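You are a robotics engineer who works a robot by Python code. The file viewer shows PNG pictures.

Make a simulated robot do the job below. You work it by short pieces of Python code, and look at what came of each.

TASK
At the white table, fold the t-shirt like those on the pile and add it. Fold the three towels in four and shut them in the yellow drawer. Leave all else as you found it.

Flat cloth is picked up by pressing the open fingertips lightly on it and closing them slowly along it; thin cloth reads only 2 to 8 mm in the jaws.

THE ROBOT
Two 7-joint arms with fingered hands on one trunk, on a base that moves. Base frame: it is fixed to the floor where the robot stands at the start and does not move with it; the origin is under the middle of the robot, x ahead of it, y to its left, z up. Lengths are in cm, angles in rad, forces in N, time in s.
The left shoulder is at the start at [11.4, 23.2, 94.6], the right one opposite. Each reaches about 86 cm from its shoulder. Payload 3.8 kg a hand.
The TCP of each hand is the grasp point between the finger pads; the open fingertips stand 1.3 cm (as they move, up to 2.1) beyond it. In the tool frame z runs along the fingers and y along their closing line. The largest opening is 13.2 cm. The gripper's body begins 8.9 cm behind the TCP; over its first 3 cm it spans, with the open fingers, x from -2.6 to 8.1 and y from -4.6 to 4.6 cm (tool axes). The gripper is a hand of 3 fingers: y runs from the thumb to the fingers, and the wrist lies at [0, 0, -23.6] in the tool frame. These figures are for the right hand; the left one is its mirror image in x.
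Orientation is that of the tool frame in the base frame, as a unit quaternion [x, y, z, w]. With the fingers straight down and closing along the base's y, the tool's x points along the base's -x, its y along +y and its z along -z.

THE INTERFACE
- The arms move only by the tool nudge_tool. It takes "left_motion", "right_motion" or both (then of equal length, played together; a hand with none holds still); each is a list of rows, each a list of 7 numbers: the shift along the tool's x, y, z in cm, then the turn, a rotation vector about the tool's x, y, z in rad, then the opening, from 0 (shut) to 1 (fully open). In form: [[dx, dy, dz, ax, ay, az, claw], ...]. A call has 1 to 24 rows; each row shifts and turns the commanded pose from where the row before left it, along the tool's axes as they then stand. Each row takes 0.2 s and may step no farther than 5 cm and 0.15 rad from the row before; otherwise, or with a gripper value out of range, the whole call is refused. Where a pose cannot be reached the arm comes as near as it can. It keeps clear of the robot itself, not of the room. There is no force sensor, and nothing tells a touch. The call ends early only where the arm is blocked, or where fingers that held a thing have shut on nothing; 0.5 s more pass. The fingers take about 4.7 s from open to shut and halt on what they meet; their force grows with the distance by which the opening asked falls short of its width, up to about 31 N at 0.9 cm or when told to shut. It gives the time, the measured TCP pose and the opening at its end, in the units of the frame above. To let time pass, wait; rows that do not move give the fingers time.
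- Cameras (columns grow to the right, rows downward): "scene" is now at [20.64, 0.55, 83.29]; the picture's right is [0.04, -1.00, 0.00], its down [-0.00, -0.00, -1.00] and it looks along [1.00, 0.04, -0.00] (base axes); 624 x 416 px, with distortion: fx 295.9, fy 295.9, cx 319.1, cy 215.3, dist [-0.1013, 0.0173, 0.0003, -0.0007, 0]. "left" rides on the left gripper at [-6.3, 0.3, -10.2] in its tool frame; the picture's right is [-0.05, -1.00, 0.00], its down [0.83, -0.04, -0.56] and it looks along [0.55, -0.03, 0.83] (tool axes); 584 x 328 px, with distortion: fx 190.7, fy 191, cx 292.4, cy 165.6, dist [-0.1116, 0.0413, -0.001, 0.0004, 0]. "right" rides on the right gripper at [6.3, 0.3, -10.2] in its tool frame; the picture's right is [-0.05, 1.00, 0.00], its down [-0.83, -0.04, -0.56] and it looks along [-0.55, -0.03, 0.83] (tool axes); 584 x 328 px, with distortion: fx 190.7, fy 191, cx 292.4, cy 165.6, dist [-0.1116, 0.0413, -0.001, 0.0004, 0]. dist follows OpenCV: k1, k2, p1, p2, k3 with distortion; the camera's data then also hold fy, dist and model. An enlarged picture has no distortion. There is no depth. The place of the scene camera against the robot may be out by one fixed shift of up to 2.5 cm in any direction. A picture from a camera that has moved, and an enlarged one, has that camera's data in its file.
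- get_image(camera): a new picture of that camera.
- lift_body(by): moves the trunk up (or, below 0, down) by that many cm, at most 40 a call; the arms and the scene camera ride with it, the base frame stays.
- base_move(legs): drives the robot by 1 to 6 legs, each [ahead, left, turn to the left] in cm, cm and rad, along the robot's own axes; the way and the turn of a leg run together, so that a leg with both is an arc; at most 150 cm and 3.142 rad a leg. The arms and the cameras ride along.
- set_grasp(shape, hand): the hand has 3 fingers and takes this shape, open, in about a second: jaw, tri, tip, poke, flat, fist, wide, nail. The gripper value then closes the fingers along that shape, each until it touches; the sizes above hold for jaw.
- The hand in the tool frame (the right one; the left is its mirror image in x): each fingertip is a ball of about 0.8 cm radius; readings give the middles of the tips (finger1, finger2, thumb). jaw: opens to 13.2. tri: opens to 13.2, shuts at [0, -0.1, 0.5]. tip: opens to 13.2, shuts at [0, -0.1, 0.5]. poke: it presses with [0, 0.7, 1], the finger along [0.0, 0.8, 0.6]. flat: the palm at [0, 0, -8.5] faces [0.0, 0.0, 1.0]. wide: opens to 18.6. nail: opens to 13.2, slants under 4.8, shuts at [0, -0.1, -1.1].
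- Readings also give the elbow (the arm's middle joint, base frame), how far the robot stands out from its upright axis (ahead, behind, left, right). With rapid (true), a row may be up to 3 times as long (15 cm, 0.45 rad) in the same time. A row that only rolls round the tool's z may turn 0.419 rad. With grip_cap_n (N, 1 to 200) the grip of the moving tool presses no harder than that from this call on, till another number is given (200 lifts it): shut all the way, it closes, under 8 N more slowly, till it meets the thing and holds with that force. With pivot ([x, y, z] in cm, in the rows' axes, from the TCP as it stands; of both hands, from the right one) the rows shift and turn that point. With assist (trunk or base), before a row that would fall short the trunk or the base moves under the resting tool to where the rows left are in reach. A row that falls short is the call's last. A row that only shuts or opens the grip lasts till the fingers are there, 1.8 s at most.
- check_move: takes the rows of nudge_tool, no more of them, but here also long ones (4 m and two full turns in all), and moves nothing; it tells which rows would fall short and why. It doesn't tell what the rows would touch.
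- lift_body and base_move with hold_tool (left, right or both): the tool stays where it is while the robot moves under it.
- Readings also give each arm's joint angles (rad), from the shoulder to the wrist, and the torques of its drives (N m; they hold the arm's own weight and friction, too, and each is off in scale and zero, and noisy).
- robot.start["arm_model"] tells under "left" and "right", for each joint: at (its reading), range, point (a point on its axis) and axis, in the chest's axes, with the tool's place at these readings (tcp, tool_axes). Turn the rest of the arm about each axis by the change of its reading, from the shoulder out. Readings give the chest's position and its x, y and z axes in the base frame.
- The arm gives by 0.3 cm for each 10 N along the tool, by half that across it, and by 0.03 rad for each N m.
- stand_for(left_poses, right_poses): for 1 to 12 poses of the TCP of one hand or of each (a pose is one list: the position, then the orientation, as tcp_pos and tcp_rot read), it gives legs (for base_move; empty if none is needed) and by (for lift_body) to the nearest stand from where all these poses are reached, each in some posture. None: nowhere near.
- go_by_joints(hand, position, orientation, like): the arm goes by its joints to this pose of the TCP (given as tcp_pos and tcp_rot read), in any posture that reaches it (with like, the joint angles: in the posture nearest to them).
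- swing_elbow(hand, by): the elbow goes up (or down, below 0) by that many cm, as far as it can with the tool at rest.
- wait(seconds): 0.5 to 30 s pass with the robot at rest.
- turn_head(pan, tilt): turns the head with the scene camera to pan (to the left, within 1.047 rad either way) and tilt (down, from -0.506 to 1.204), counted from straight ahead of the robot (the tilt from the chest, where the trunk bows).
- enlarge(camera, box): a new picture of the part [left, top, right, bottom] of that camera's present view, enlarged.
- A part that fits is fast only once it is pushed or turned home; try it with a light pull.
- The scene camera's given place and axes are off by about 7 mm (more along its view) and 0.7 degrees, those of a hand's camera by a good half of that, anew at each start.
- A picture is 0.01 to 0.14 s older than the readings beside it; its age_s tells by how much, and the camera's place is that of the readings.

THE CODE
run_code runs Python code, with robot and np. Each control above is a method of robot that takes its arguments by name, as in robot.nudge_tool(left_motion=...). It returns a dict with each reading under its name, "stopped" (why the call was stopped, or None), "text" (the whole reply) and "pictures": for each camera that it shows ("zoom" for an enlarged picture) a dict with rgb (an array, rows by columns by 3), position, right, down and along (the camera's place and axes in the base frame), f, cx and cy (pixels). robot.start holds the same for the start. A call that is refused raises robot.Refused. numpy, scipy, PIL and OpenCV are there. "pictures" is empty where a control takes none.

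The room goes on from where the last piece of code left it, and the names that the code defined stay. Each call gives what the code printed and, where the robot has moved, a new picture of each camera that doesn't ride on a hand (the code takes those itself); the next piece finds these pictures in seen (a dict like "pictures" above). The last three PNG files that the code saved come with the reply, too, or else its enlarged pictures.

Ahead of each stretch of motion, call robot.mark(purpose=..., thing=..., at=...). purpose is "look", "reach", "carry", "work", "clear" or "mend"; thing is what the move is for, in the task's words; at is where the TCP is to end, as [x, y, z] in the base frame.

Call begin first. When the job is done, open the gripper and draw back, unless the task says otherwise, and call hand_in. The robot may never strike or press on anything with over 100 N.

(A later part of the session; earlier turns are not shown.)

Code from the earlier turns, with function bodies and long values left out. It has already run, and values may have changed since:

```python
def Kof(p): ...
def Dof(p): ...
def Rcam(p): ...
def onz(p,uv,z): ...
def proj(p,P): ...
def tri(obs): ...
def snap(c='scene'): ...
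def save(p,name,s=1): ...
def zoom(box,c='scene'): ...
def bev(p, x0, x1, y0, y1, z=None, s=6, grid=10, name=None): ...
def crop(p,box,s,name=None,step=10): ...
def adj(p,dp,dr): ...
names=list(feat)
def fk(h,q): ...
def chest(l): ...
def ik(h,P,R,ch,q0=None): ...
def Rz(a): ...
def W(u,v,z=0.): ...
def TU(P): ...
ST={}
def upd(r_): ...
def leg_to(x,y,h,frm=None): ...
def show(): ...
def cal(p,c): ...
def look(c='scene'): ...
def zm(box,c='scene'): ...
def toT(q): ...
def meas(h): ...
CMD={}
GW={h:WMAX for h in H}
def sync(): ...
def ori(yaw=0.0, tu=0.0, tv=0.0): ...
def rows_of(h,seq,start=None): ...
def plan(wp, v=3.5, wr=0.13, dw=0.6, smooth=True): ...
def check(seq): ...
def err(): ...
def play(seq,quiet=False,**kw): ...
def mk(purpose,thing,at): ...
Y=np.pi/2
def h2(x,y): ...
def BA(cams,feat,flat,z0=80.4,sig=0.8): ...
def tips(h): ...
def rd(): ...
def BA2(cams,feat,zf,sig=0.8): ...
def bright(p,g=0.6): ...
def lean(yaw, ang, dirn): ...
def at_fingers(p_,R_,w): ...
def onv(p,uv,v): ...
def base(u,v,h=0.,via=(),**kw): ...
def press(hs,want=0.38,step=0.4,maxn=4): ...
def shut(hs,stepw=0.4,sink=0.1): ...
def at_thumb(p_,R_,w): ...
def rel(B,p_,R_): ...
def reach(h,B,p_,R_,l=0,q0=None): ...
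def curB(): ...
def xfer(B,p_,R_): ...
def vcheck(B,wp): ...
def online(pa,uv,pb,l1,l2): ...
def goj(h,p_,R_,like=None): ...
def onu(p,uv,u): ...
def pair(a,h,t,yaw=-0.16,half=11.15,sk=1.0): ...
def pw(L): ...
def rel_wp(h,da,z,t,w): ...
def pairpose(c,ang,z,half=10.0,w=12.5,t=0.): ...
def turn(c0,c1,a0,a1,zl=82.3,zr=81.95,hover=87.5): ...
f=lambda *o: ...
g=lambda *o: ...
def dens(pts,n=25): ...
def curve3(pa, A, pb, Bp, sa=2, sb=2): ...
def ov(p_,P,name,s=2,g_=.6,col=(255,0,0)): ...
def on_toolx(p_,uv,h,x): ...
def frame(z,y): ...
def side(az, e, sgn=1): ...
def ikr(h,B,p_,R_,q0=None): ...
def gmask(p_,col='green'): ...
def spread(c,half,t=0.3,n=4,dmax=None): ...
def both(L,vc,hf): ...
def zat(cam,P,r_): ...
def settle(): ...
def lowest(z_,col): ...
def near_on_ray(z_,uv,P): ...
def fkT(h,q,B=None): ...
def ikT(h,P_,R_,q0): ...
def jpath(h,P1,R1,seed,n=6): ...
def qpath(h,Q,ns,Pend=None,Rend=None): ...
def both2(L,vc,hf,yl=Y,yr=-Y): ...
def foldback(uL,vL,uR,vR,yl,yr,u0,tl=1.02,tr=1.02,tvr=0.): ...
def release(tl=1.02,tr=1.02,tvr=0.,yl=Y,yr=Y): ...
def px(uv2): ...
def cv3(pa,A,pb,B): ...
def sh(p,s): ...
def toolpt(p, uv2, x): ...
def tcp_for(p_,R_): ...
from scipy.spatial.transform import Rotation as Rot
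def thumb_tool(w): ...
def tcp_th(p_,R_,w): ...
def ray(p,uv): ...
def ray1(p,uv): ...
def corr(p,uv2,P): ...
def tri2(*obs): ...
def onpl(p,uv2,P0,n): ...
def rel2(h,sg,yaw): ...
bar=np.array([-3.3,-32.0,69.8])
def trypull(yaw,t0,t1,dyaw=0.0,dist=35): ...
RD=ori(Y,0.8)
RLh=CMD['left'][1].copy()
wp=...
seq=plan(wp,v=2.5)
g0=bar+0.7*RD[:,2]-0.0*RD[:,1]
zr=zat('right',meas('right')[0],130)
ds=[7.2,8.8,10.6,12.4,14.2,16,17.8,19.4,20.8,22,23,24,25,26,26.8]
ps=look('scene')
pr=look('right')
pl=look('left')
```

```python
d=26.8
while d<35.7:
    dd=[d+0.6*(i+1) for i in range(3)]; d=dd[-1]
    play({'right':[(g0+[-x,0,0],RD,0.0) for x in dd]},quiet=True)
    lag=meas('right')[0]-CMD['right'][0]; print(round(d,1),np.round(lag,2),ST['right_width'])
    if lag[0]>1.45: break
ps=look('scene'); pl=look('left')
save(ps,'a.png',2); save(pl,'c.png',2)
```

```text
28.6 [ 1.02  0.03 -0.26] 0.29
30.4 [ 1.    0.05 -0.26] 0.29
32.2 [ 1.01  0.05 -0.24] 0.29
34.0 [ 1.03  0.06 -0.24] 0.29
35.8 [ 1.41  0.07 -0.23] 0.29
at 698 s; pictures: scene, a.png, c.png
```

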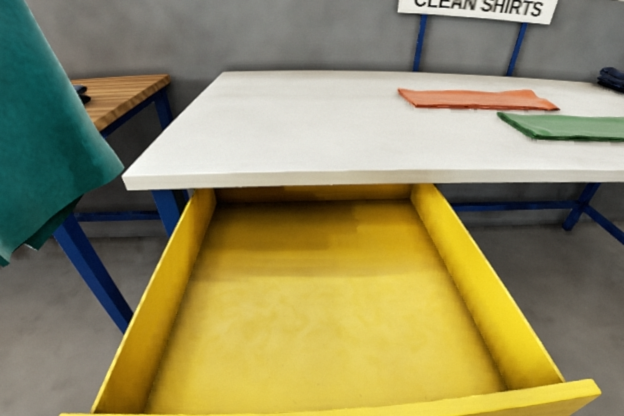

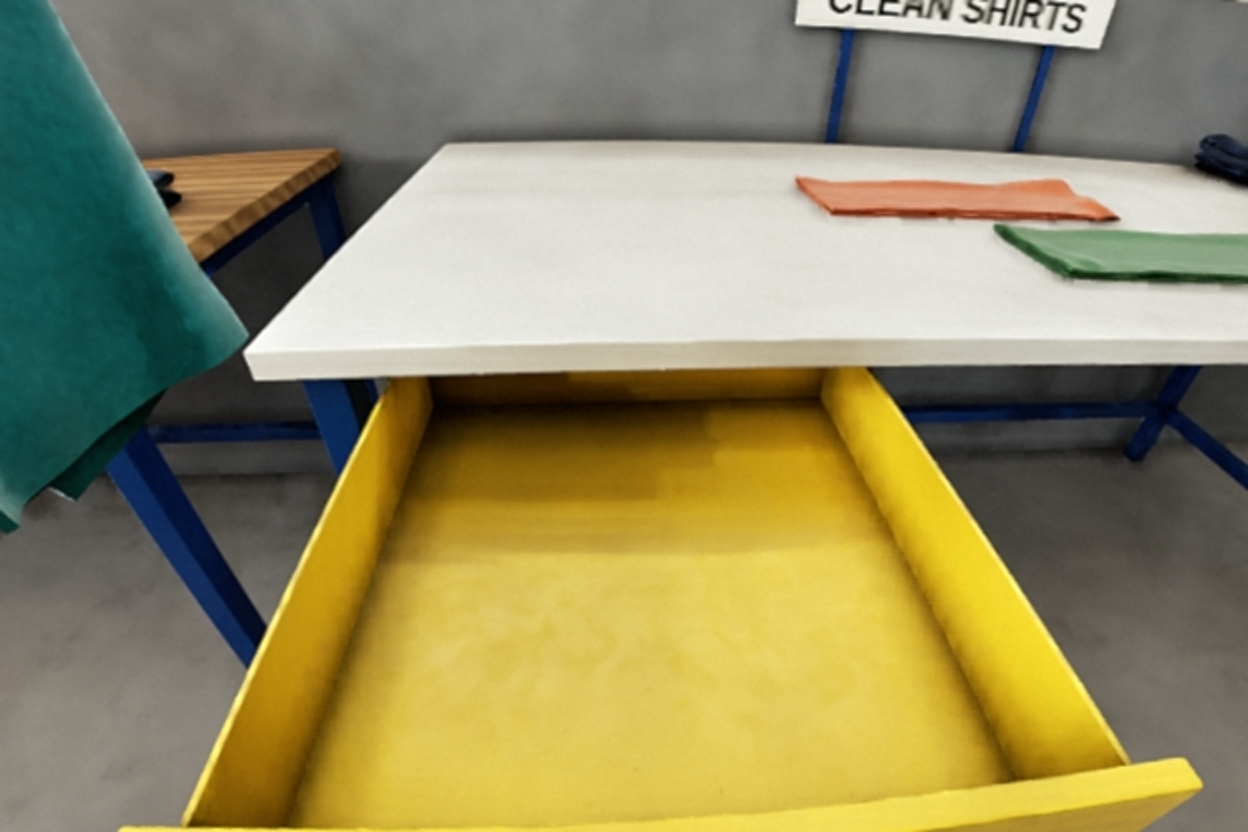

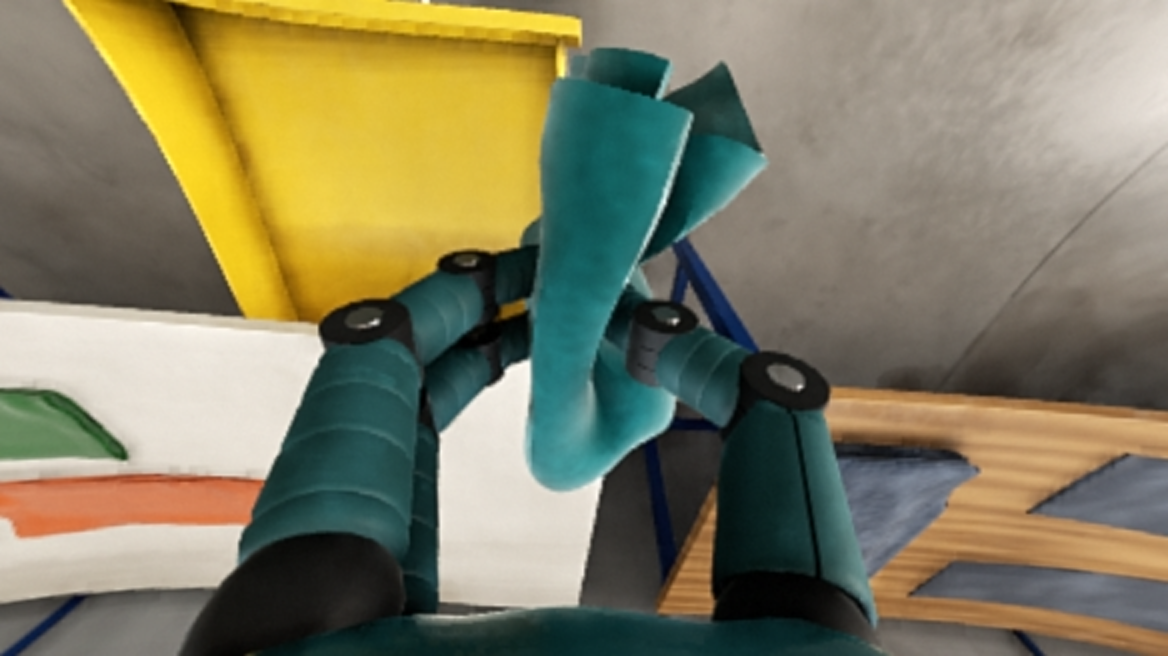

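```python
def line_u(pa,A,pb,Bp):
    # line along u seen in two pictures -> v,z
    M=[];b=[]
    for p,L in ((pa,A),(pb,Bp)):
        c=np.array(p['position'])
        for uv in L:
            d=ray1(p,px(uv)); nrm=np.array([-d[2],d[1]]); nrm/=np.linalg.norm(nrm); M.append(nrm); b.append(nrm@c[1:])
    x,res,_,_=np.linalg.lstsq(np.array(M),np.array(b),rcond=None); return np.round(x,2),np.round(np.array(M)@x-b,2)
print('right floor',line_u(ps,[(822,402),(905,560),(1015,778)],pl,[(185,30),(255,190),(300,318)]))
print('right top',line_u(ps,[(868,370),(1000,555),(1127,763)],pl,[(68,3),(180,180),(245,315)]))
for zf in (66.8,):
    print('floor corners',np.round(onz(ps,[px(a) for a in [(435,408),(822,402),(1015,778),(293,825),(375,570)]],zf),1))
print('tops',np.round(onz(ps,[px(a) for a in [(188,825),(388,380),(1127,763),(868,370)]],76.3),1))
print('front top',np.round(onz(ps,[px(a) for a in [(122,827),(1183,758),(1203,785),(700,817)]],77),1))
print('front top L',np.round(onz(pl,[px(a) for a in [(580,18),(580,45),(350,28)]],77),1), np.round(onz(pl,[px(a) for a in [(200,25),(540,60)]],66.8),1))
```

```text
right floor (array([-47.82,  72.09]), array([ 0.01, -0.02,  0.02, -0.04, -0.13,  0.17]))
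right top (array([-45.81,  81.95]), array([-0.08,  0.16, -0.06, -0.16, -0.03,  0.17]))
floor corners [[ 10.6 -10.5  66.8]
 [  9.8 -51.3  66.8]
 [-28.8 -51.3  66.8]
 [-28.7 -10.3  66.8]
 [-10.7 -10.2  66.8]]
tops [[-31.9 -10.7  76.3]
 [  1.2 -10.4  76.3]
 [-32.  -50.7  76.3]
 [  0.9 -50.6  76.3]]
front top [[-32.2  -8.5  77. ]
 [-32.4 -52.9  77. ]
 [-33.6 -52.9  77. ]
 [-32.3 -31.2  77. ]]
front top L [[-32.9  -8.8  77. ]
 [-31.   -8.6  77. ]
 [-30.9 -28.9  77. ]] [[-30.4 -50.7  66.8]
 [-30.  -13.3  66.8]]
at 698 s; pictures: none, as the robot has not moved
```

```python
za=zat('scene',(-29,-50,73),80); zb=zat('left',(-30,-50,72),70); zc=zat('scene',(0,-50,72),60)
save(za,'a.png',2); save(zb,'b.png',2); save(zc,'c.png',2)
print(tri2((ps,(186,825)),(pl,(561,47))), tri2((ps,(122,827)),(pl,(581,46))))
```

```text
(array([-31.19, -10.2 ,  75.39]), [0.43, 0.43]) (array([-31.49,  -8.29,  76.39]), [0.6, 0.6])
at 698 s; pictures: a.png, b.png, c.png
```

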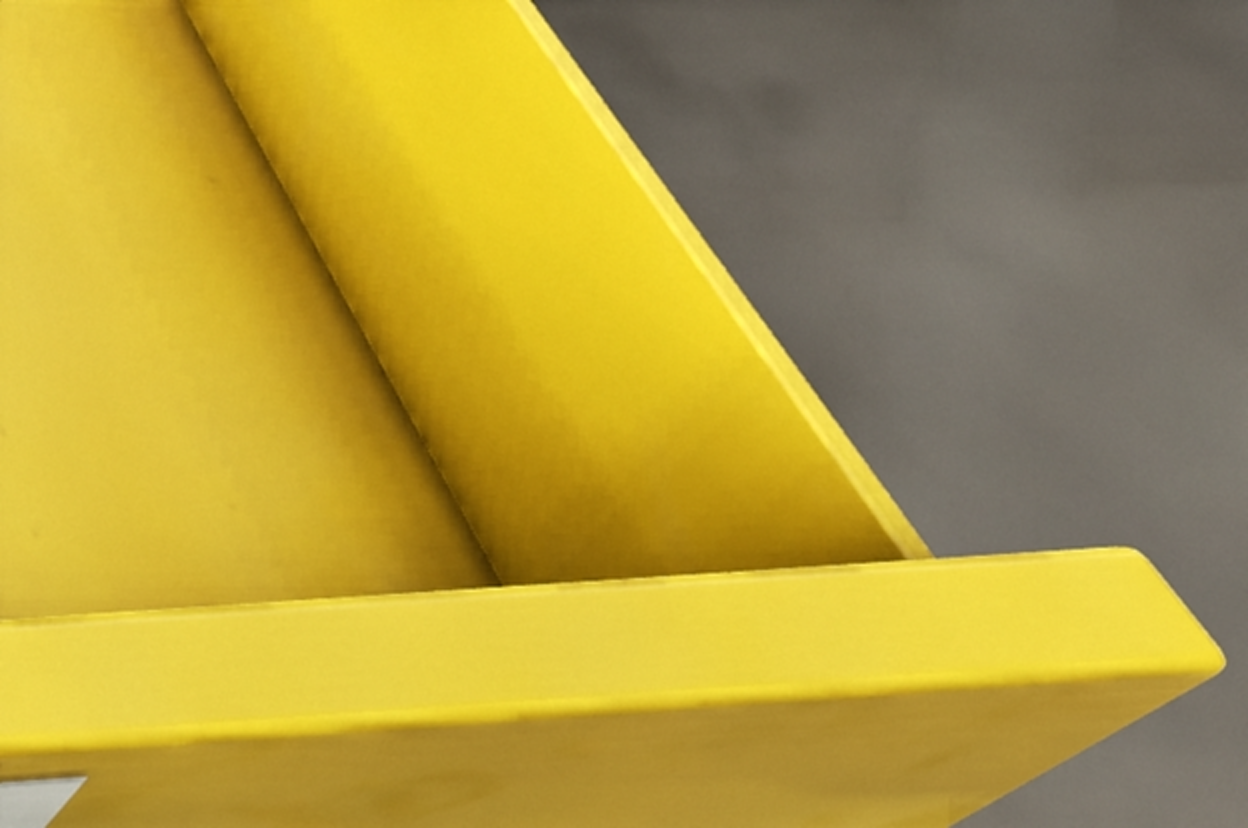

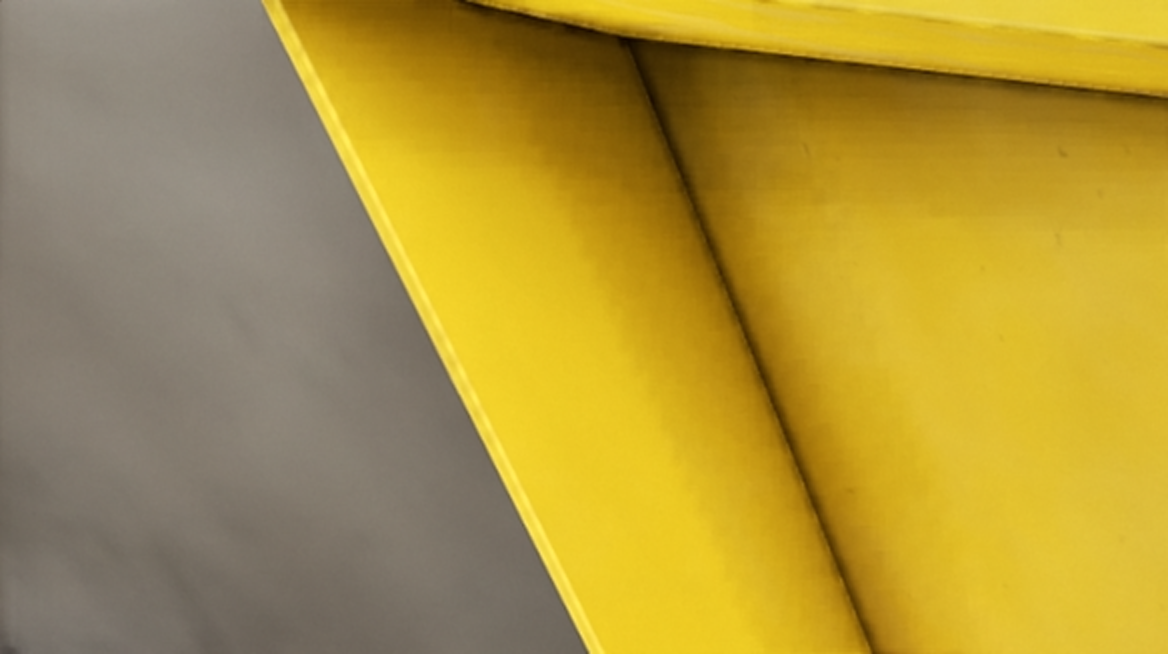

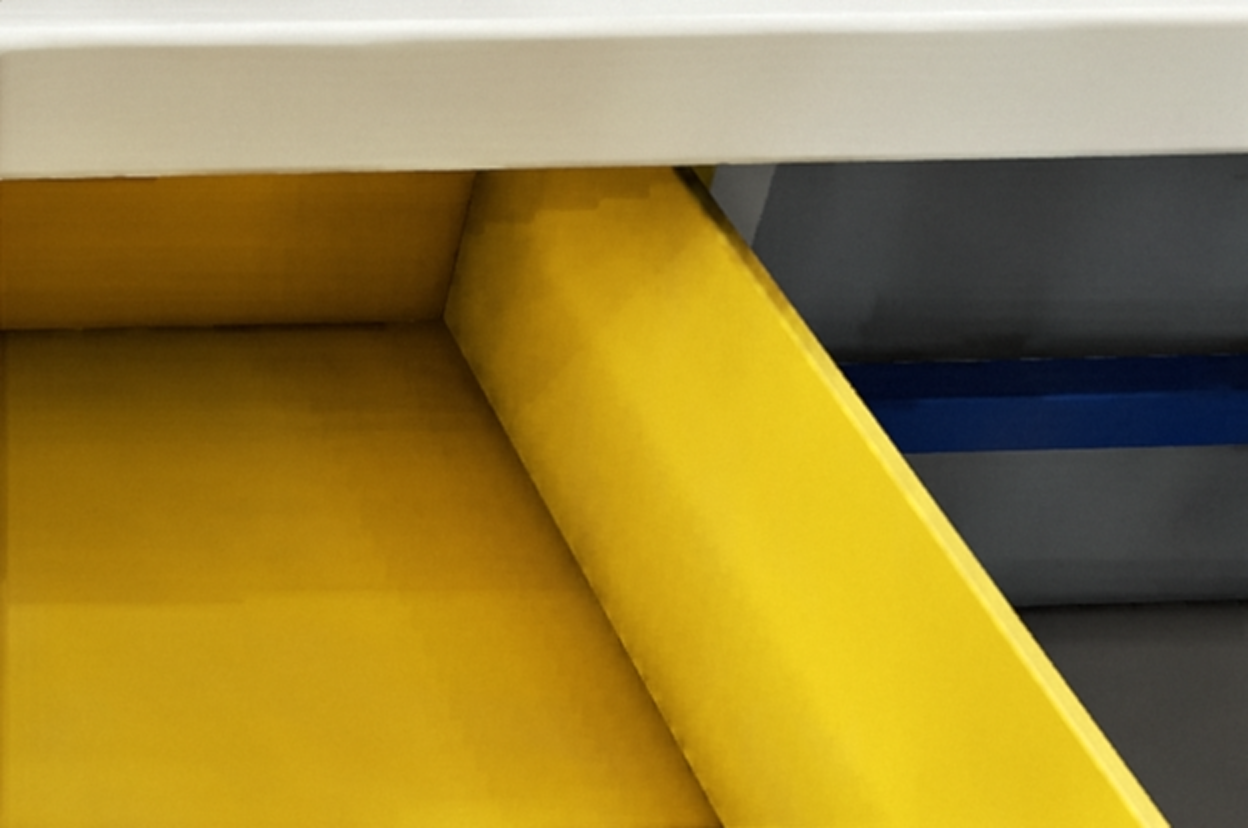

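```python
for zt in (75.5,76.2):
    for p,top,fl in ((za,(905,558),(502,583)),(zb,(440,320),(745,340)),(zc,(1140,820),(718,820))):
        v_=onz(p,px(top),zt)[0]; print(zt,np.round(v_,1),np.round(onv(p,px(fl),v_[1])[0],1))
print('front inner floor corner',np.round(onz(zb,px((628,38)),67.0),1))
```

```text
75.5 [-31.8 -51.2  75.5] [-29.1 -51.2  67.2]
75.5 [-25.1 -52.4  75.5] [-24.9 -52.4  67.2]
75.5 [-13.9 -51.3  75.5] [ -5.1 -51.3  67. ]
76.2 [-32.1 -50.6  76.2] [-29.4 -50.6  68.1]
76.2 [-25.2 -51.6  76.2] [-24.9 -51.6  68. ]
76.2 [-14.6 -50.7  76.2] [ -6.  -50.7  68. ]
front inner floor corner [[-31.7 -52.3  67. ]]
at 698 s; pictures: none, as the robot has not moved
```

```python
pm=meas('right')[0]; pc=CMD['right'][0].copy()
p1=pc+[0.9,0,0]
mk('clear','yellow drawer',(-27,-60,92))
play({'right':[(pc+[0.6,0,0],RD,0.6),(p1,RD,1.3),(p1+[0.1,0,0],RD,2.0),(p1+[0.2,0,0],RD,2.7),(p1+[0.2,0,0],RD,3.2)]})
print(meas('right')[0]-CMD['right'][0])
p1=CMD['right'][0].copy()
RLh=ori(np.pi)
wp={'right':[(p1+[-1.9,0,2.4],ori(Y,0.72),3.3),(p1+[-1.8,-4,8],ori(Y,0.55),4.0),(np.array([-34,-50,86.]),ori(Y,0.3),6.0),(np.array([-27,-61,92.]),ori(Y-0.1,0.15),8.0)],
    'left':[(np.array([-22,-7.5,106.5]),RLh,0.0),(np.array([-22,-11,104.5]),RLh,0.0),(np.array([-22.3,-17,100.5]),RLh,0.0),(np.array([-22.3,-19.5,96.]),RLh,0.0)]}
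seq=plan(wp,v=2.4); print(len(seq['left']))
if 'every row' in str(check(seq)):
    mk('carry','teal towel',(-23.7,-31.5,71))
    play(seq)
    upd(robot.turn_head(pan=0.1,tilt=0.95))
    ps=look('scene'); pr=look('right'); pl=look('left')
    save(ps,'a.png',2); save(pr,'b.png',2); save(pl,'c.png',2)
```

```text
rows 5 {'left': ([0.09, -0.05, 0.04], 0.002, 1.83), 'right': ([0.42, -0.03, -0.06], 0.006, 3.03)}
[ 0.42 -0.03 -0.06]
30
check: every row is in reach
left fingertips at the last pose, as now bent (base frame): [[43.4, 11.0, 94.7], [43.6, 13.4, 94.7], [41.9, 12.3, 96.8]]
right fingertips at the last pose, as now bent (base frame): [[37.3, -30.2, 90.1], [35.0, -29.9, 89.6], [36.1, -26.8, 93.4]]
STOPPED: stopped in row 15 (right hand): the arm was blocked; the commanded pose is now the measured one
clock: 703.4
left_tcp_pos: [43.82, 24.3, 106.63]
left_tcp_rot: [0.694, 0.614, -0.26, -0.272]
left_width: 1.74
left_shape: jaw
left_fingertips: [[-1.25, 1.35, 0.4], [1.17, 1.19, 0.35], [-0.04, -1.27, 0.11]]
left_joint angles: [1.984, 0.848, -1.991, 1.241, 2.56, -1.901, 0.536]
left_joint torques: [16.75, 4.0, 4.59, -2.44, 0.29, -0.46, 0.09]
left_elbow: [35.99, 38.4, 131.62]
right_tcp_pos: [24.01, 0.87, 70.29]
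right_tcp_rot: [0.87, 0.054, 0.316, -0.374]
right_width: 3.1
right_shape: jaw
right_fingertips: [[1.21, 1.39, 0.17], [-1.21, 2.59, 0.63], [-0.06, -2.63, 0.5]]
right_joint angles: [0.564, 0.901, -1.756, 2.061, -0.953, -0.635, -2.292]
right_joint torques: [6.38, 4.53, 1.88, 5.21, -0.32, -0.18, -0.01]
right_elbow: [13.29, -40.82, 98.3]
left joints allow a turn about the tool's z of: [3.665, -2.618]
right joints allow a turn about the tool's z of: [6.283, -1.222]
trunk travel left (down, up): [-48.1, 0.1]
robot x, y, heading: [2.58, 6.05, -0.07]
stands out: [62.0, 28.0, 42.0, 54.0]
chest position: [1.06, 6.62, 118.37]
chest axes: [[0.9905, -0.0692, -0.1191], [0.0696, 0.9976, -0.0002], [0.1189, -0.0081, 0.9929]]
head pan, tilt: [-0.051, 0.651]
stopped in row 15 (right hand): the arm was blocked; the commanded pose is now the measured one
{'left': ([0.03, 1.49, 0.99], 0.064, 1.74), 'right': ([-0.97, 1.44, -3.98], 0.095, 3.1)}
Traceback (most recent call last):
  File "code240", line 13, in <module>
    play(seq)
    ~~~~^^^^^
  File "code13", line 54, in play
    print(r_['text']);print(err());sync();raise RuntimeError('short')
                                          ^^^^^^^^^^^^^^^^^^^^^^^^^^^
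RuntimeError: short
at 704 s; pictures: scene
```

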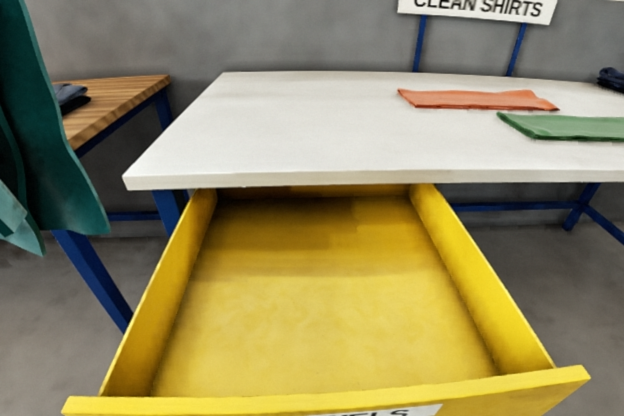

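```python
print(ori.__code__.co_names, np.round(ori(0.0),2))
RDR=RD.copy()
RD=np.diag([-1.,1.,-1.])
print(np.round(ori(Y,0.8)-RDR,3))
# which globals do my helpers use?
import types
used={}
for k,v_ in list(globals().items()):
    if isinstance(v_,types.FunctionType) and v_.__code__.co_filename.startswith('code'):
        def names(c):
            s=set(c.co_names)
            for cc in c.co_consts:
                if isinstance(cc,types.CodeType): s|=names(cc)
            return s
        for nme in names(v_.__code__):
            if nme in globals() and not isinstance(globals()[nme],(types.FunctionType,types.ModuleType,type)): used.setdefault(nme,[]).append(k)
print(used)
show(); print(tips('right'))
pr=look('right'); pl=look('left'); save(pr,'a.png',2); save(pl,'b.png',2)
```

```text
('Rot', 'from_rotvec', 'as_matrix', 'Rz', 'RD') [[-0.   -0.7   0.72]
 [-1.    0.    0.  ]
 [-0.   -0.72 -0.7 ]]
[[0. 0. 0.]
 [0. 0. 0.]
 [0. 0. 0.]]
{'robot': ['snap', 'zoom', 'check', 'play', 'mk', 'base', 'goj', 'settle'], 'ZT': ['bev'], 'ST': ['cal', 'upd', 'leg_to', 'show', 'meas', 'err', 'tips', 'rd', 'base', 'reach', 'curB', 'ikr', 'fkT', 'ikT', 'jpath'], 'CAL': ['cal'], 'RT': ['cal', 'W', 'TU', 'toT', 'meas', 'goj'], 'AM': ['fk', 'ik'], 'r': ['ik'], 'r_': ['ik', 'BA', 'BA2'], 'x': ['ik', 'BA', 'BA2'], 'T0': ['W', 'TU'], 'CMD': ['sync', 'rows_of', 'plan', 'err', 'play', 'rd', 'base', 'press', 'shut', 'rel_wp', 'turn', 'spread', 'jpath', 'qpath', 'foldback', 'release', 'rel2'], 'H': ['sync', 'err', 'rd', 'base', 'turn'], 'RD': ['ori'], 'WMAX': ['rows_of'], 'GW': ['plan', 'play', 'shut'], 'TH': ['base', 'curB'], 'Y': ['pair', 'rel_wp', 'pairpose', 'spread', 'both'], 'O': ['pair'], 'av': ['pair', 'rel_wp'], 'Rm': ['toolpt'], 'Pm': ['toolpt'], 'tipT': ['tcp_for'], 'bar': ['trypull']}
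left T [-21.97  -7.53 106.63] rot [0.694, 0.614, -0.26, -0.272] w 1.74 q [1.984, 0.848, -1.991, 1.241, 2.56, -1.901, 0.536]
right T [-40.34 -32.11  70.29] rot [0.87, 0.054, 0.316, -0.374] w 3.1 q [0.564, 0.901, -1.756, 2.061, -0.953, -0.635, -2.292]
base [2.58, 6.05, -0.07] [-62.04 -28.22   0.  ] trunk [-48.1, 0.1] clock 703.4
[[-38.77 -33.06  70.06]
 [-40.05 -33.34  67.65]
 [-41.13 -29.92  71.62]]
at 706 s; pictures: a.png, b.png
```

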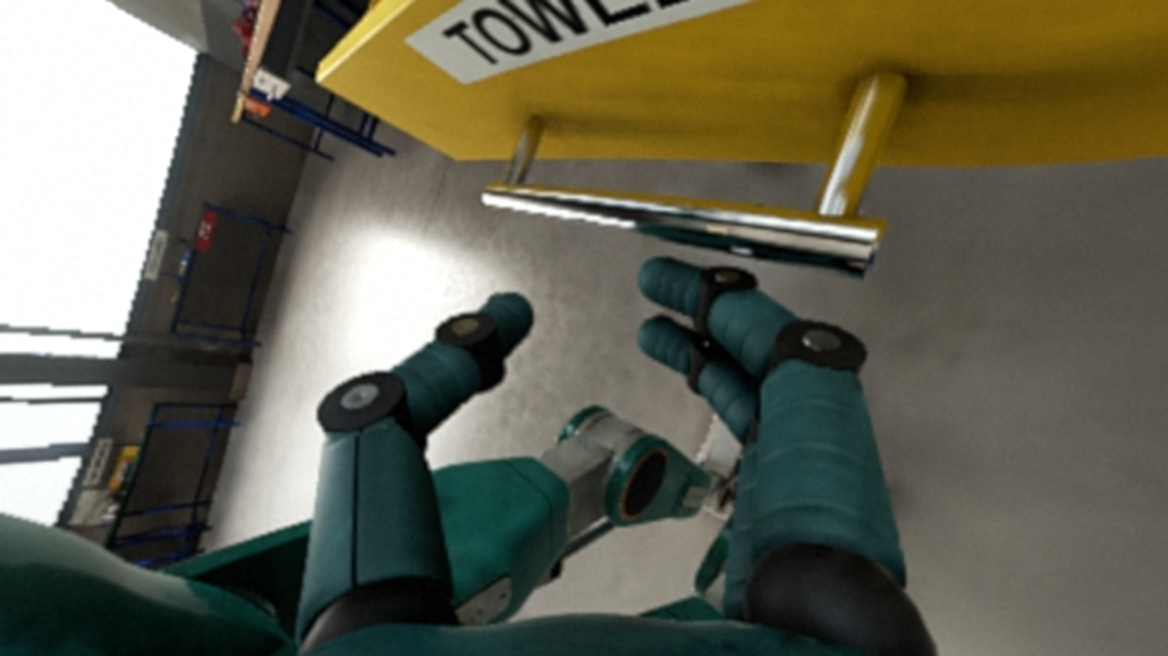

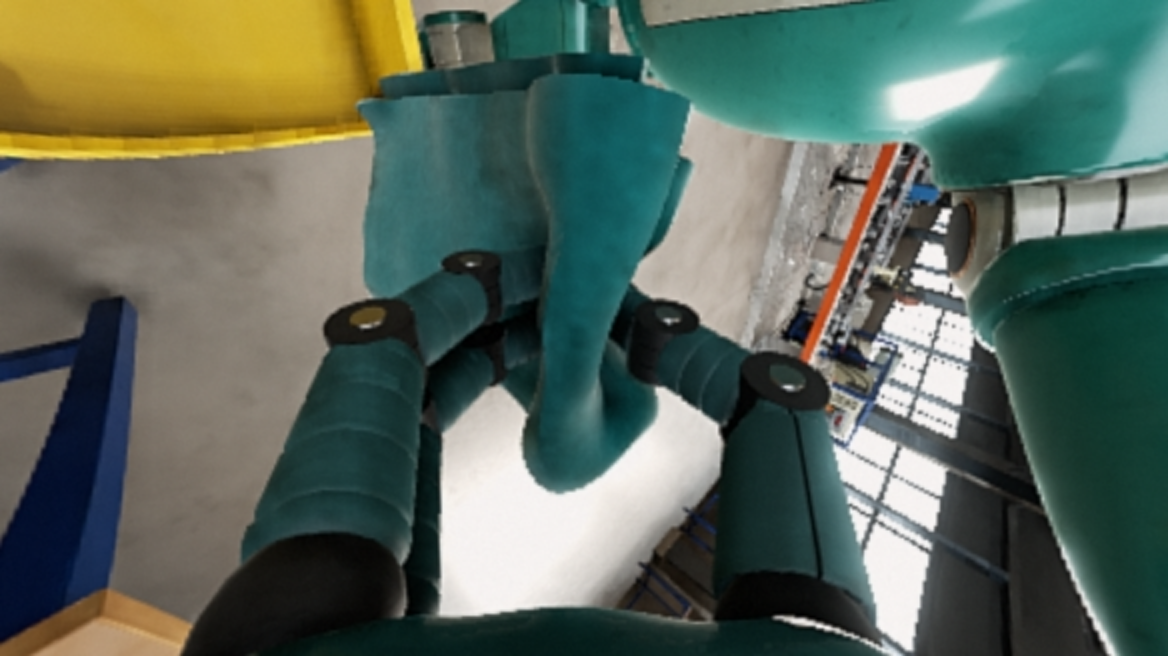

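```python
upd(robot.check_move(right_motion=[[0,0,0,0,0,0,0.25]])) if False else None
sync()
print(GW, np.round(CMD['right'][1],2), np.round(CMD['left'][1],2))
p1,R1=CMD['right'][0].copy(),CMD['right'][1].copy()
print('bar now',onz(pr,[px((870,245)),px((487,195))],69.8))
RLh=ori(np.pi)
wp={'right':[(p1+[-0.8,-1.5,3],R1,3.3),(p1+[0,-8,11],Rz(0.9)@ori(0.0,0.7),4.0),(np.array([-34,-51,87.]),ori(Y-0.5,0.3,0.2),6.0),(np.array([-27,-61,92.]),ori(Y-0.1,0.15),8.0)],
    'left':[(np.array([-22,-7.6,106.5]),CMD['left'][1],0.0),(np.array([-22,-11,105]),ori(np.pi+0.7,0,-0.3),0.0),(np.array([-22.3,-16,102]),ori(np.pi+0.2,0,-0.05),0.0),(np.array([-22.3,-19.5,97.]),RLh,0.0)]}
for h in wp:
    Rp=CMD[h][1]
    for w_ in wp[h]:
        print(h,np.round(w_[0],1),'z',np.round(w_[1][:,2],2),'y',np.round(w_[1][:,1],2),round(Rot.from_matrix(Rp.T@w_[1]).magnitude(),2)); Rp=w_[1]
```

```text
{'left': np.float64(0.0), 'right': np.float64(3.666198794338059)} [[ 0.8   0.37  0.47]
 [-0.09 -0.69  0.71]
 [ 0.59 -0.62 -0.52]] [[ 0.05  0.72 -0.7 ]
 [ 1.   -0.06  0.02]
 [-0.03 -0.7  -0.72]]
bar now [[-36.91 -38.85  69.8 ]
 [-36.83 -22.8   69.8 ]]
right [-41.1 -33.6  73.3] z [ 0.47  0.71 -0.52] y [ 0.37 -0.69 -0.62] 0.0
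right [-40.3 -40.1  81.3] z [ 0.4   0.5  -0.76] y [-0.78  0.62  0.  ] 2.41
right [-34. -51.  87.] z [ 0.29  0.2  -0.94] y [-0.85  0.5  -0.16] 0.43
right [-27. -61.  92.] z [ 0.15  0.   -0.99] y [-0.98  0.1  -0.15] 0.48
left [-22.   -7.6 106.5] z [-0.7   0.02 -0.72] y [ 0.72 -0.06 -0.7 ] 0.0
left [-22 -11 105] z [ 0.   -0.3  -0.96] y [ 0.64 -0.73  0.23] 1.22
left [-22.3 -16.  102. ] z [ 0.   -0.05 -1.  ] y [ 0.2  -0.98  0.05] 0.56
left [-22.3 -19.5  97. ] z [ 0.  0. -1.] y [-0. -1.  0.] 0.21
at 706 s; pictures: none, as the robot has not moved
```

```python
from scipy.spatial.transform import Slerp
def slerp(Ra,Rb,t): return Slerp([0,1],Rot.from_matrix(np.array([Ra,Rb])))(t).as_matrix()
RWait=ori(Y-0.1,0.15); RL0=CMD['left'][1].copy()
wp={'right':[(p1+[-0.8,-1.5,3.5],R1,3.6),(p1+[1,-8,12],slerp(R1,RWait,0.25),4.5),(np.array([-34,-51,88.]),slerp(R1,RWait,0.65),6.0),(np.array([-27,-61,92.]),RWait,8.0)],
    'left':[(np.array([-22,-7.8,106.4]),slerp(RL0,RLh,0.1),0.0),(np.array([-22,-11,105]),slerp(RL0,RLh,0.45),0.0),(np.array([-22.3,-16,102]),slerp(RL0,RLh,0.85),0.0),(np.array([-22.0,-19.5,98.]),RLh,0.0)]}
for h in wp:
    for w_ in wp[h]: print(h,np.round(w_[0],1),'z',np.round(w_[1][:,2],2),'y',np.round(w_[1][:,1],2))
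seq=plan(wp,v=2.4,wr=0.12); print(len(seq['left'])); c=check(seq)
```

```text
right [-41.1 -33.6  73.8] z [ 0.47  0.71 -0.52] y [ 0.37 -0.69 -0.62]
right [-39.3 -40.1  82.3] z [ 0.57  0.5  -0.65] y [-0.1  -0.74 -0.66]
right [-34. -51.  88.] z [ 0.46  0.17 -0.87] y [-0.76 -0.43 -0.48]
right [-27. -61.  92.] z [ 0.15  0.   -0.99] y [-0.98  0.1  -0.15]
left [-22.   -7.8 106.4] z [-0.65  0.07 -0.76] y [ 0.74 -0.2  -0.65]
left [-22 -11 105] z [-0.41  0.16 -0.9 ] y [ 0.63 -0.66 -0.4 ]
left [-22.3 -16.  102. ] z [-0.1   0.08 -0.99] y [ 0.21 -0.97 -0.1 ]
left [-22.  -19.5  98. ] z [ 0.  0. -1.] y [-0. -1.  0.]
19
check: right hand would fall short: row 6, 7, 8, 9, 10, 11, 12, 13, 14, 15, 16, 17, 18, 19 (row 6: joint 4 at its end (1 is at the shoulder); short by 1.9 cm and 0.087 rad; another posture of the arm reaches the last pose; with assist the robot looks for a place from which the rows are in reach)
left fingertips at the last pose, as now bent (base frame): [[41.7, 11.1, 97.6], [44.1, 11.0, 97.6], [43.1, 13.7, 97.9]]
right fingertips at the last pose, as now bent (base frame): [[32.9, -29.4, 91.4], [33.2, -27.0, 91.3], [38.0, -29.0, 92.2]]
at 706 s; pictures: scene
```

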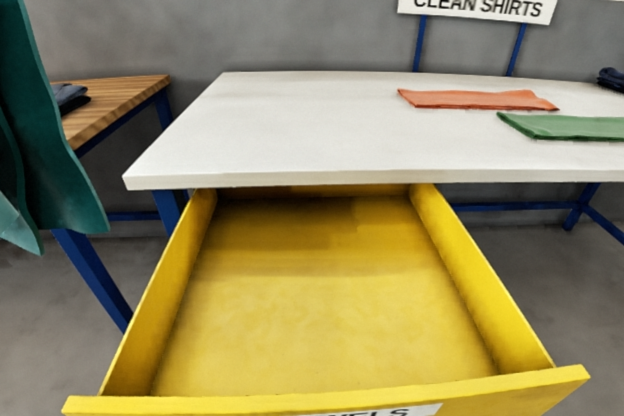

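```python
wpR=[(p1+[-0.8,-1.5,3.0],R1,3.6),(np.array([-41,-50,76.]),slerp(R1,RWait,0.2),4.5),(np.array([-35,-64,81.]),slerp(R1,RWait,0.6),6.0),(np.array([-19,-66,89.]),RWait,8.0)]
wp['right']=wpR
seq=plan(wp,v=2.6,wr=0.12); print(len(seq['left'])); c=check(seq)
print([np.round(s_[0],1).tolist() for s_ in seq['right']])
```

```text
22
check: every row is in reach
left fingertips at the last pose, as now bent (base frame): [[41.8, 11.1, 97.6], [44.2, 11.0, 97.6], [43.1, 13.6, 97.9]]
right fingertips at the last pose, as now bent (base frame): [[40.6, -34.8, 88.5], [40.9, -32.4, 88.4], [45.7, -34.4, 89.3]]
[[-41.0, -33.1, 72.7], [-41.1, -34.5, 73.7], [-41.1, -36.5, 74.3], [-41.1, -39.0, 74.6], [-41.1, -41.8, 74.9], [-41.1, -44.6, 75.2], [-41.0, -47.4, 75.5], [-41.0, -49.9, 76.0], [-40.8, -52.3, 76.5], [-40.3, -54.8, 77.2], [-39.5, -57.4, 77.9], [-38.4, -59.8, 78.6], [-37.3, -61.8, 79.4], [-36.0, -63.3, 80.3], [-34.8, -64.1, 81.2], [-33.3, -64.6, 82.1], [-31.5, -65.0, 83.1], [-29.4, -65.3, 84.2], [-27.1, -65.6, 85.3], [-24.6, -65.8, 86.5], [-21.9, -66.0, 87.7], [-19.0, -66.0, 89.0]]
at 706 s; pictures: scene
```

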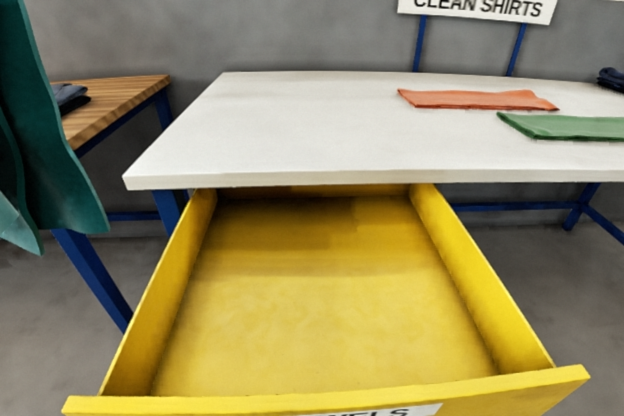

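```python
mk('mend','teal towel',(-22,-19.5,98))
play(seq)
upd(robot.turn_head(pan=0.1,tilt=0.95))
ps=look('scene'); pr=look('right'); pl=look('left')
save(ps,'a.png',2); save(pr,'b.png',2); save(pl,'c.png',2)
```

```text
rows 22 {'left': ([0.03, -0.04, 0.03], 0.005, 1.6), 'right': ([-0.12, 0.28, 0.44], 0.012, 7.83)}
at 714 s; pictures: scene, a.png, b.png, c.png
```

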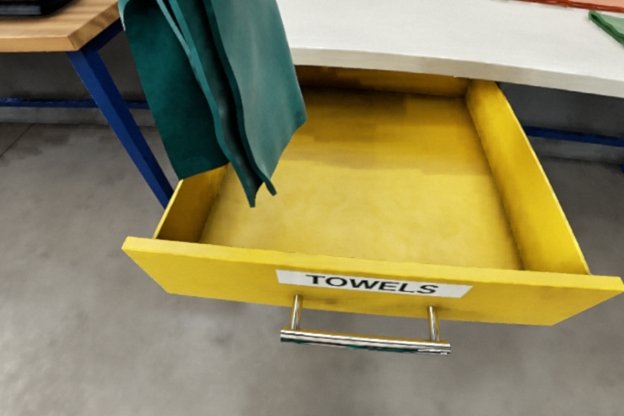

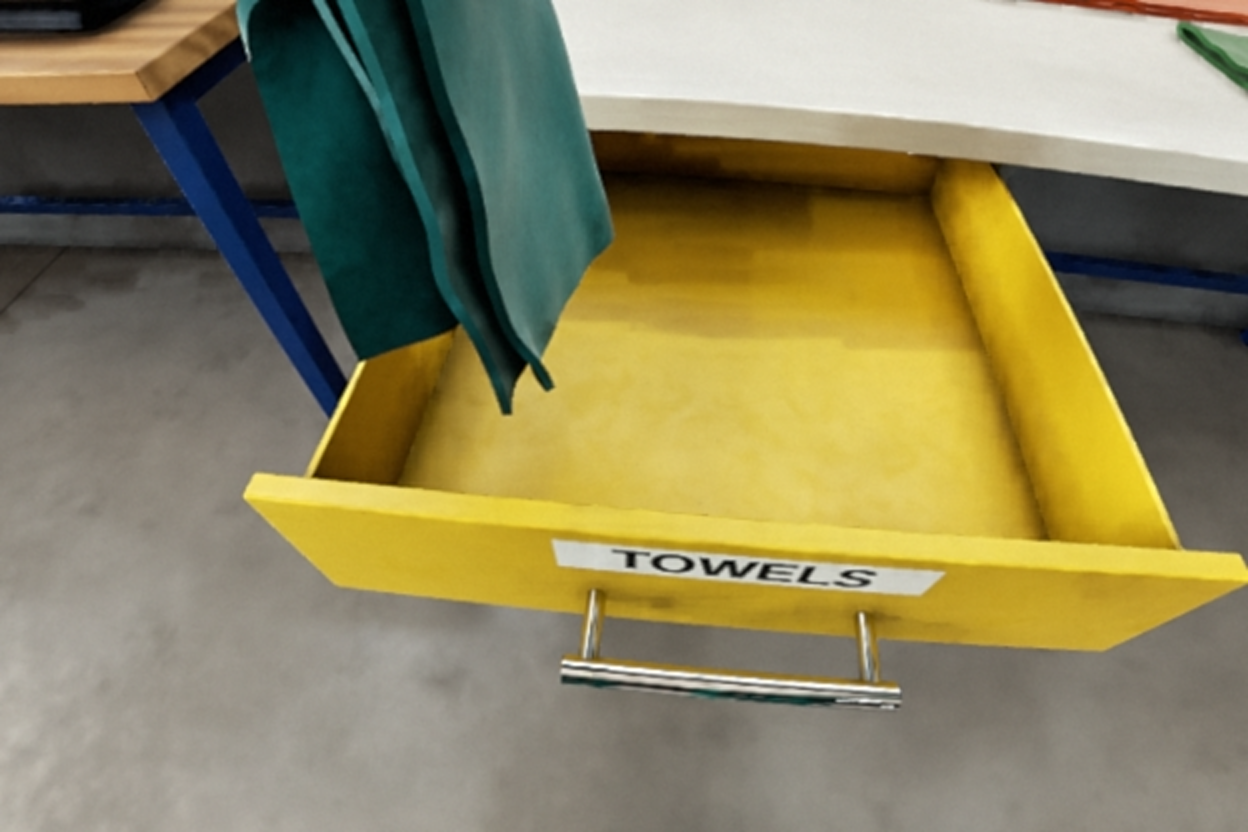

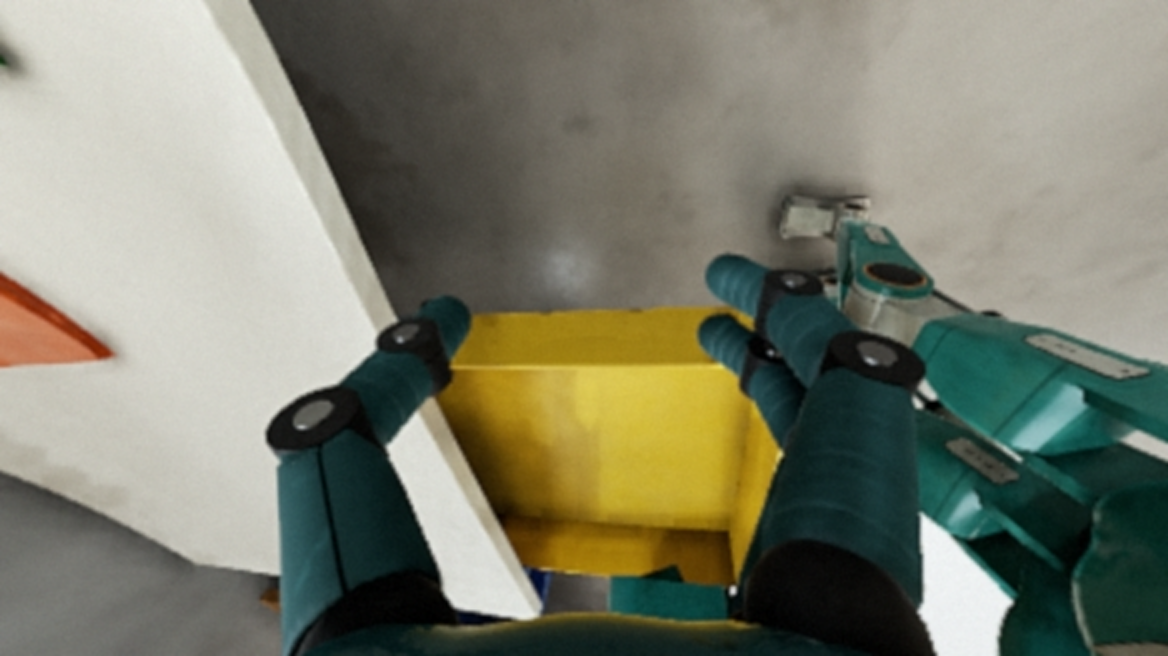

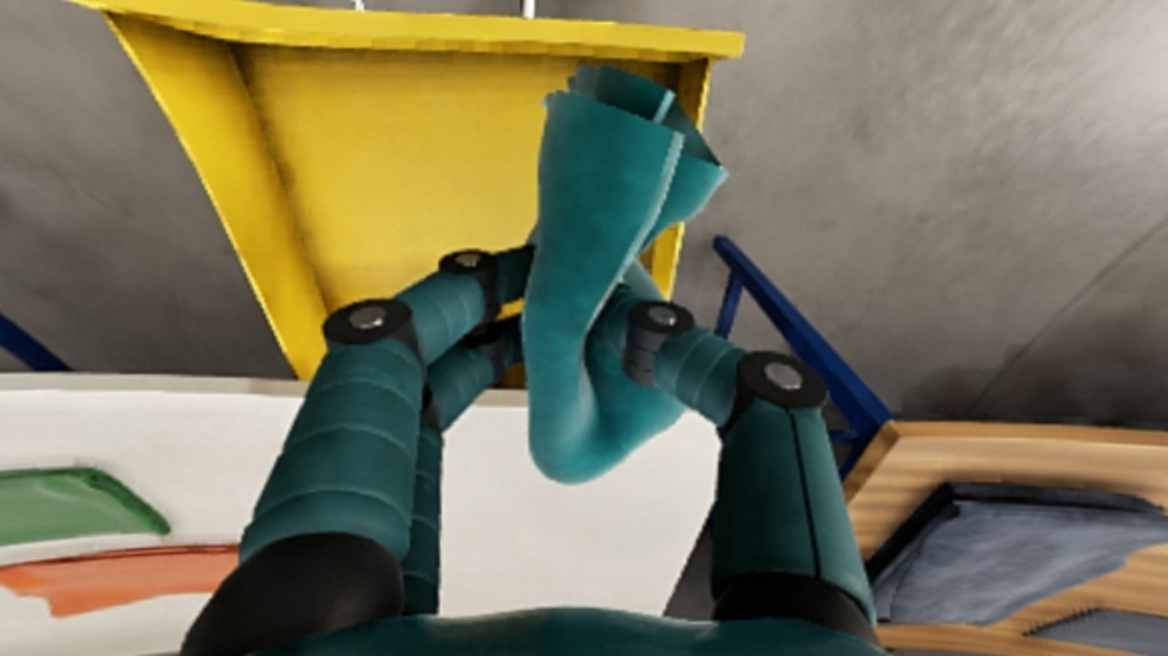

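```python
print('flare',tri2((ps,(362,358)),(pr,(672,566))))
print('far right',tri2((ps,(612,238)),(pr,(610,579))))
print('near right',tri2((ps,(548,388)),(pr,(724,591))))
print('front inner top',np.round(onz(ps,[px((256,473)),px((750,522)),px((1240,553))],76.6),1))
print('left wall top',np.round(onz(ps,[px((313,475)),px((365,365))],75.5),1),'floor',np.round(onz(ps,[px((397,484)),px((455,335))],67.2),1))
print('left cam front',np.round(onz(pl,[px((743,58)),px((450,38))],76.6),1),np.round(onz(pl,[px((235,45)),px((680,63))],67.2),1))
zr=zat('right',(-22,-20,80),70); save(zr,'a.png',2)
```

```text
flare (array([-21.29,  -8.75,  72.76]), [0.85, 0.85])
far right (array([-14.82, -22.67,  79.43]), [0.91, 0.91])
near right (array([-27.65, -21.74,  80.24]), [0.05, 0.05])
front inner top [[-30.8  -8.3  76.6]
 [-31.  -30.5  76.6]
 [-30.9 -53.1  76.6]]
left wall top [[-30.  -10.3  75.5]
 [-23.1 -10.3  75.5]] floor [[-25.6 -10.2  67.2]
 [-12.6 -10.4  67.2]]
left cam front [[-30.4  -8.6  76.6]
 [-30.6 -29.1  76.6]] [[-30.3 -51.6  67.2]
 [-30.3 -11.1  67.2]]
at 714 s; pictures: a.png
```

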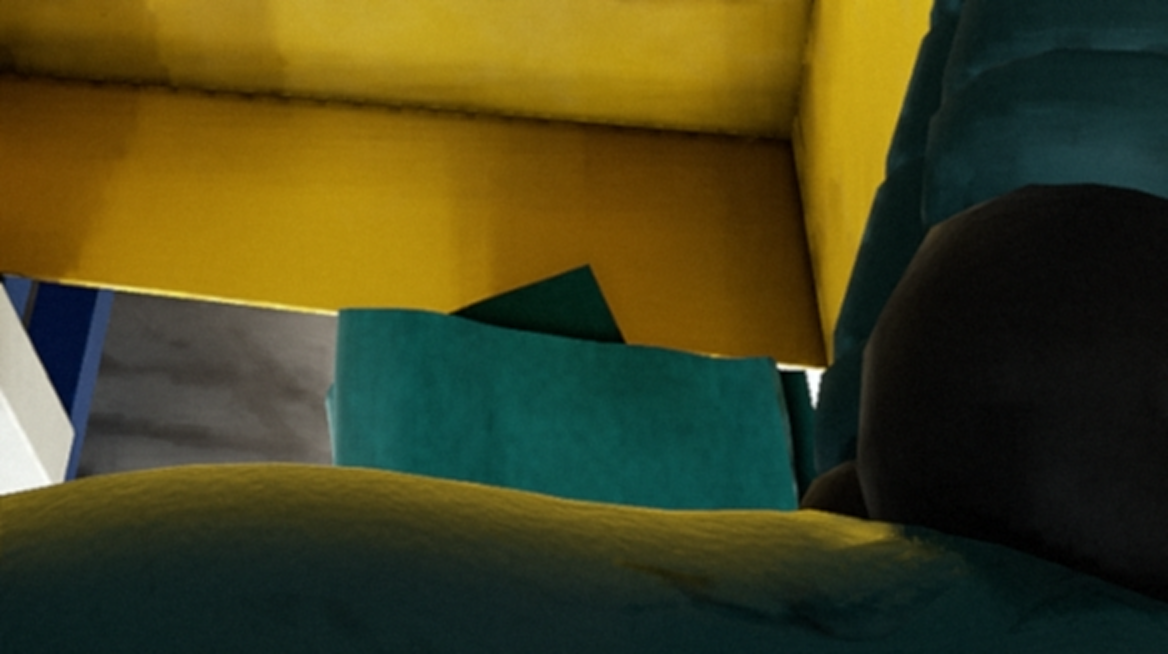

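```python
zs=zat('scene',(-24,-17,80),110); zr=zat('right',(-22,-18,79),70); zl=zat('left',(-24,-15,82),90)
save(zs,'a.png',2); save(zr,'b.png',2); save(zl,'c.png',2)
```

```text
at 714 s; pictures: a.png, b.png, c.png
```

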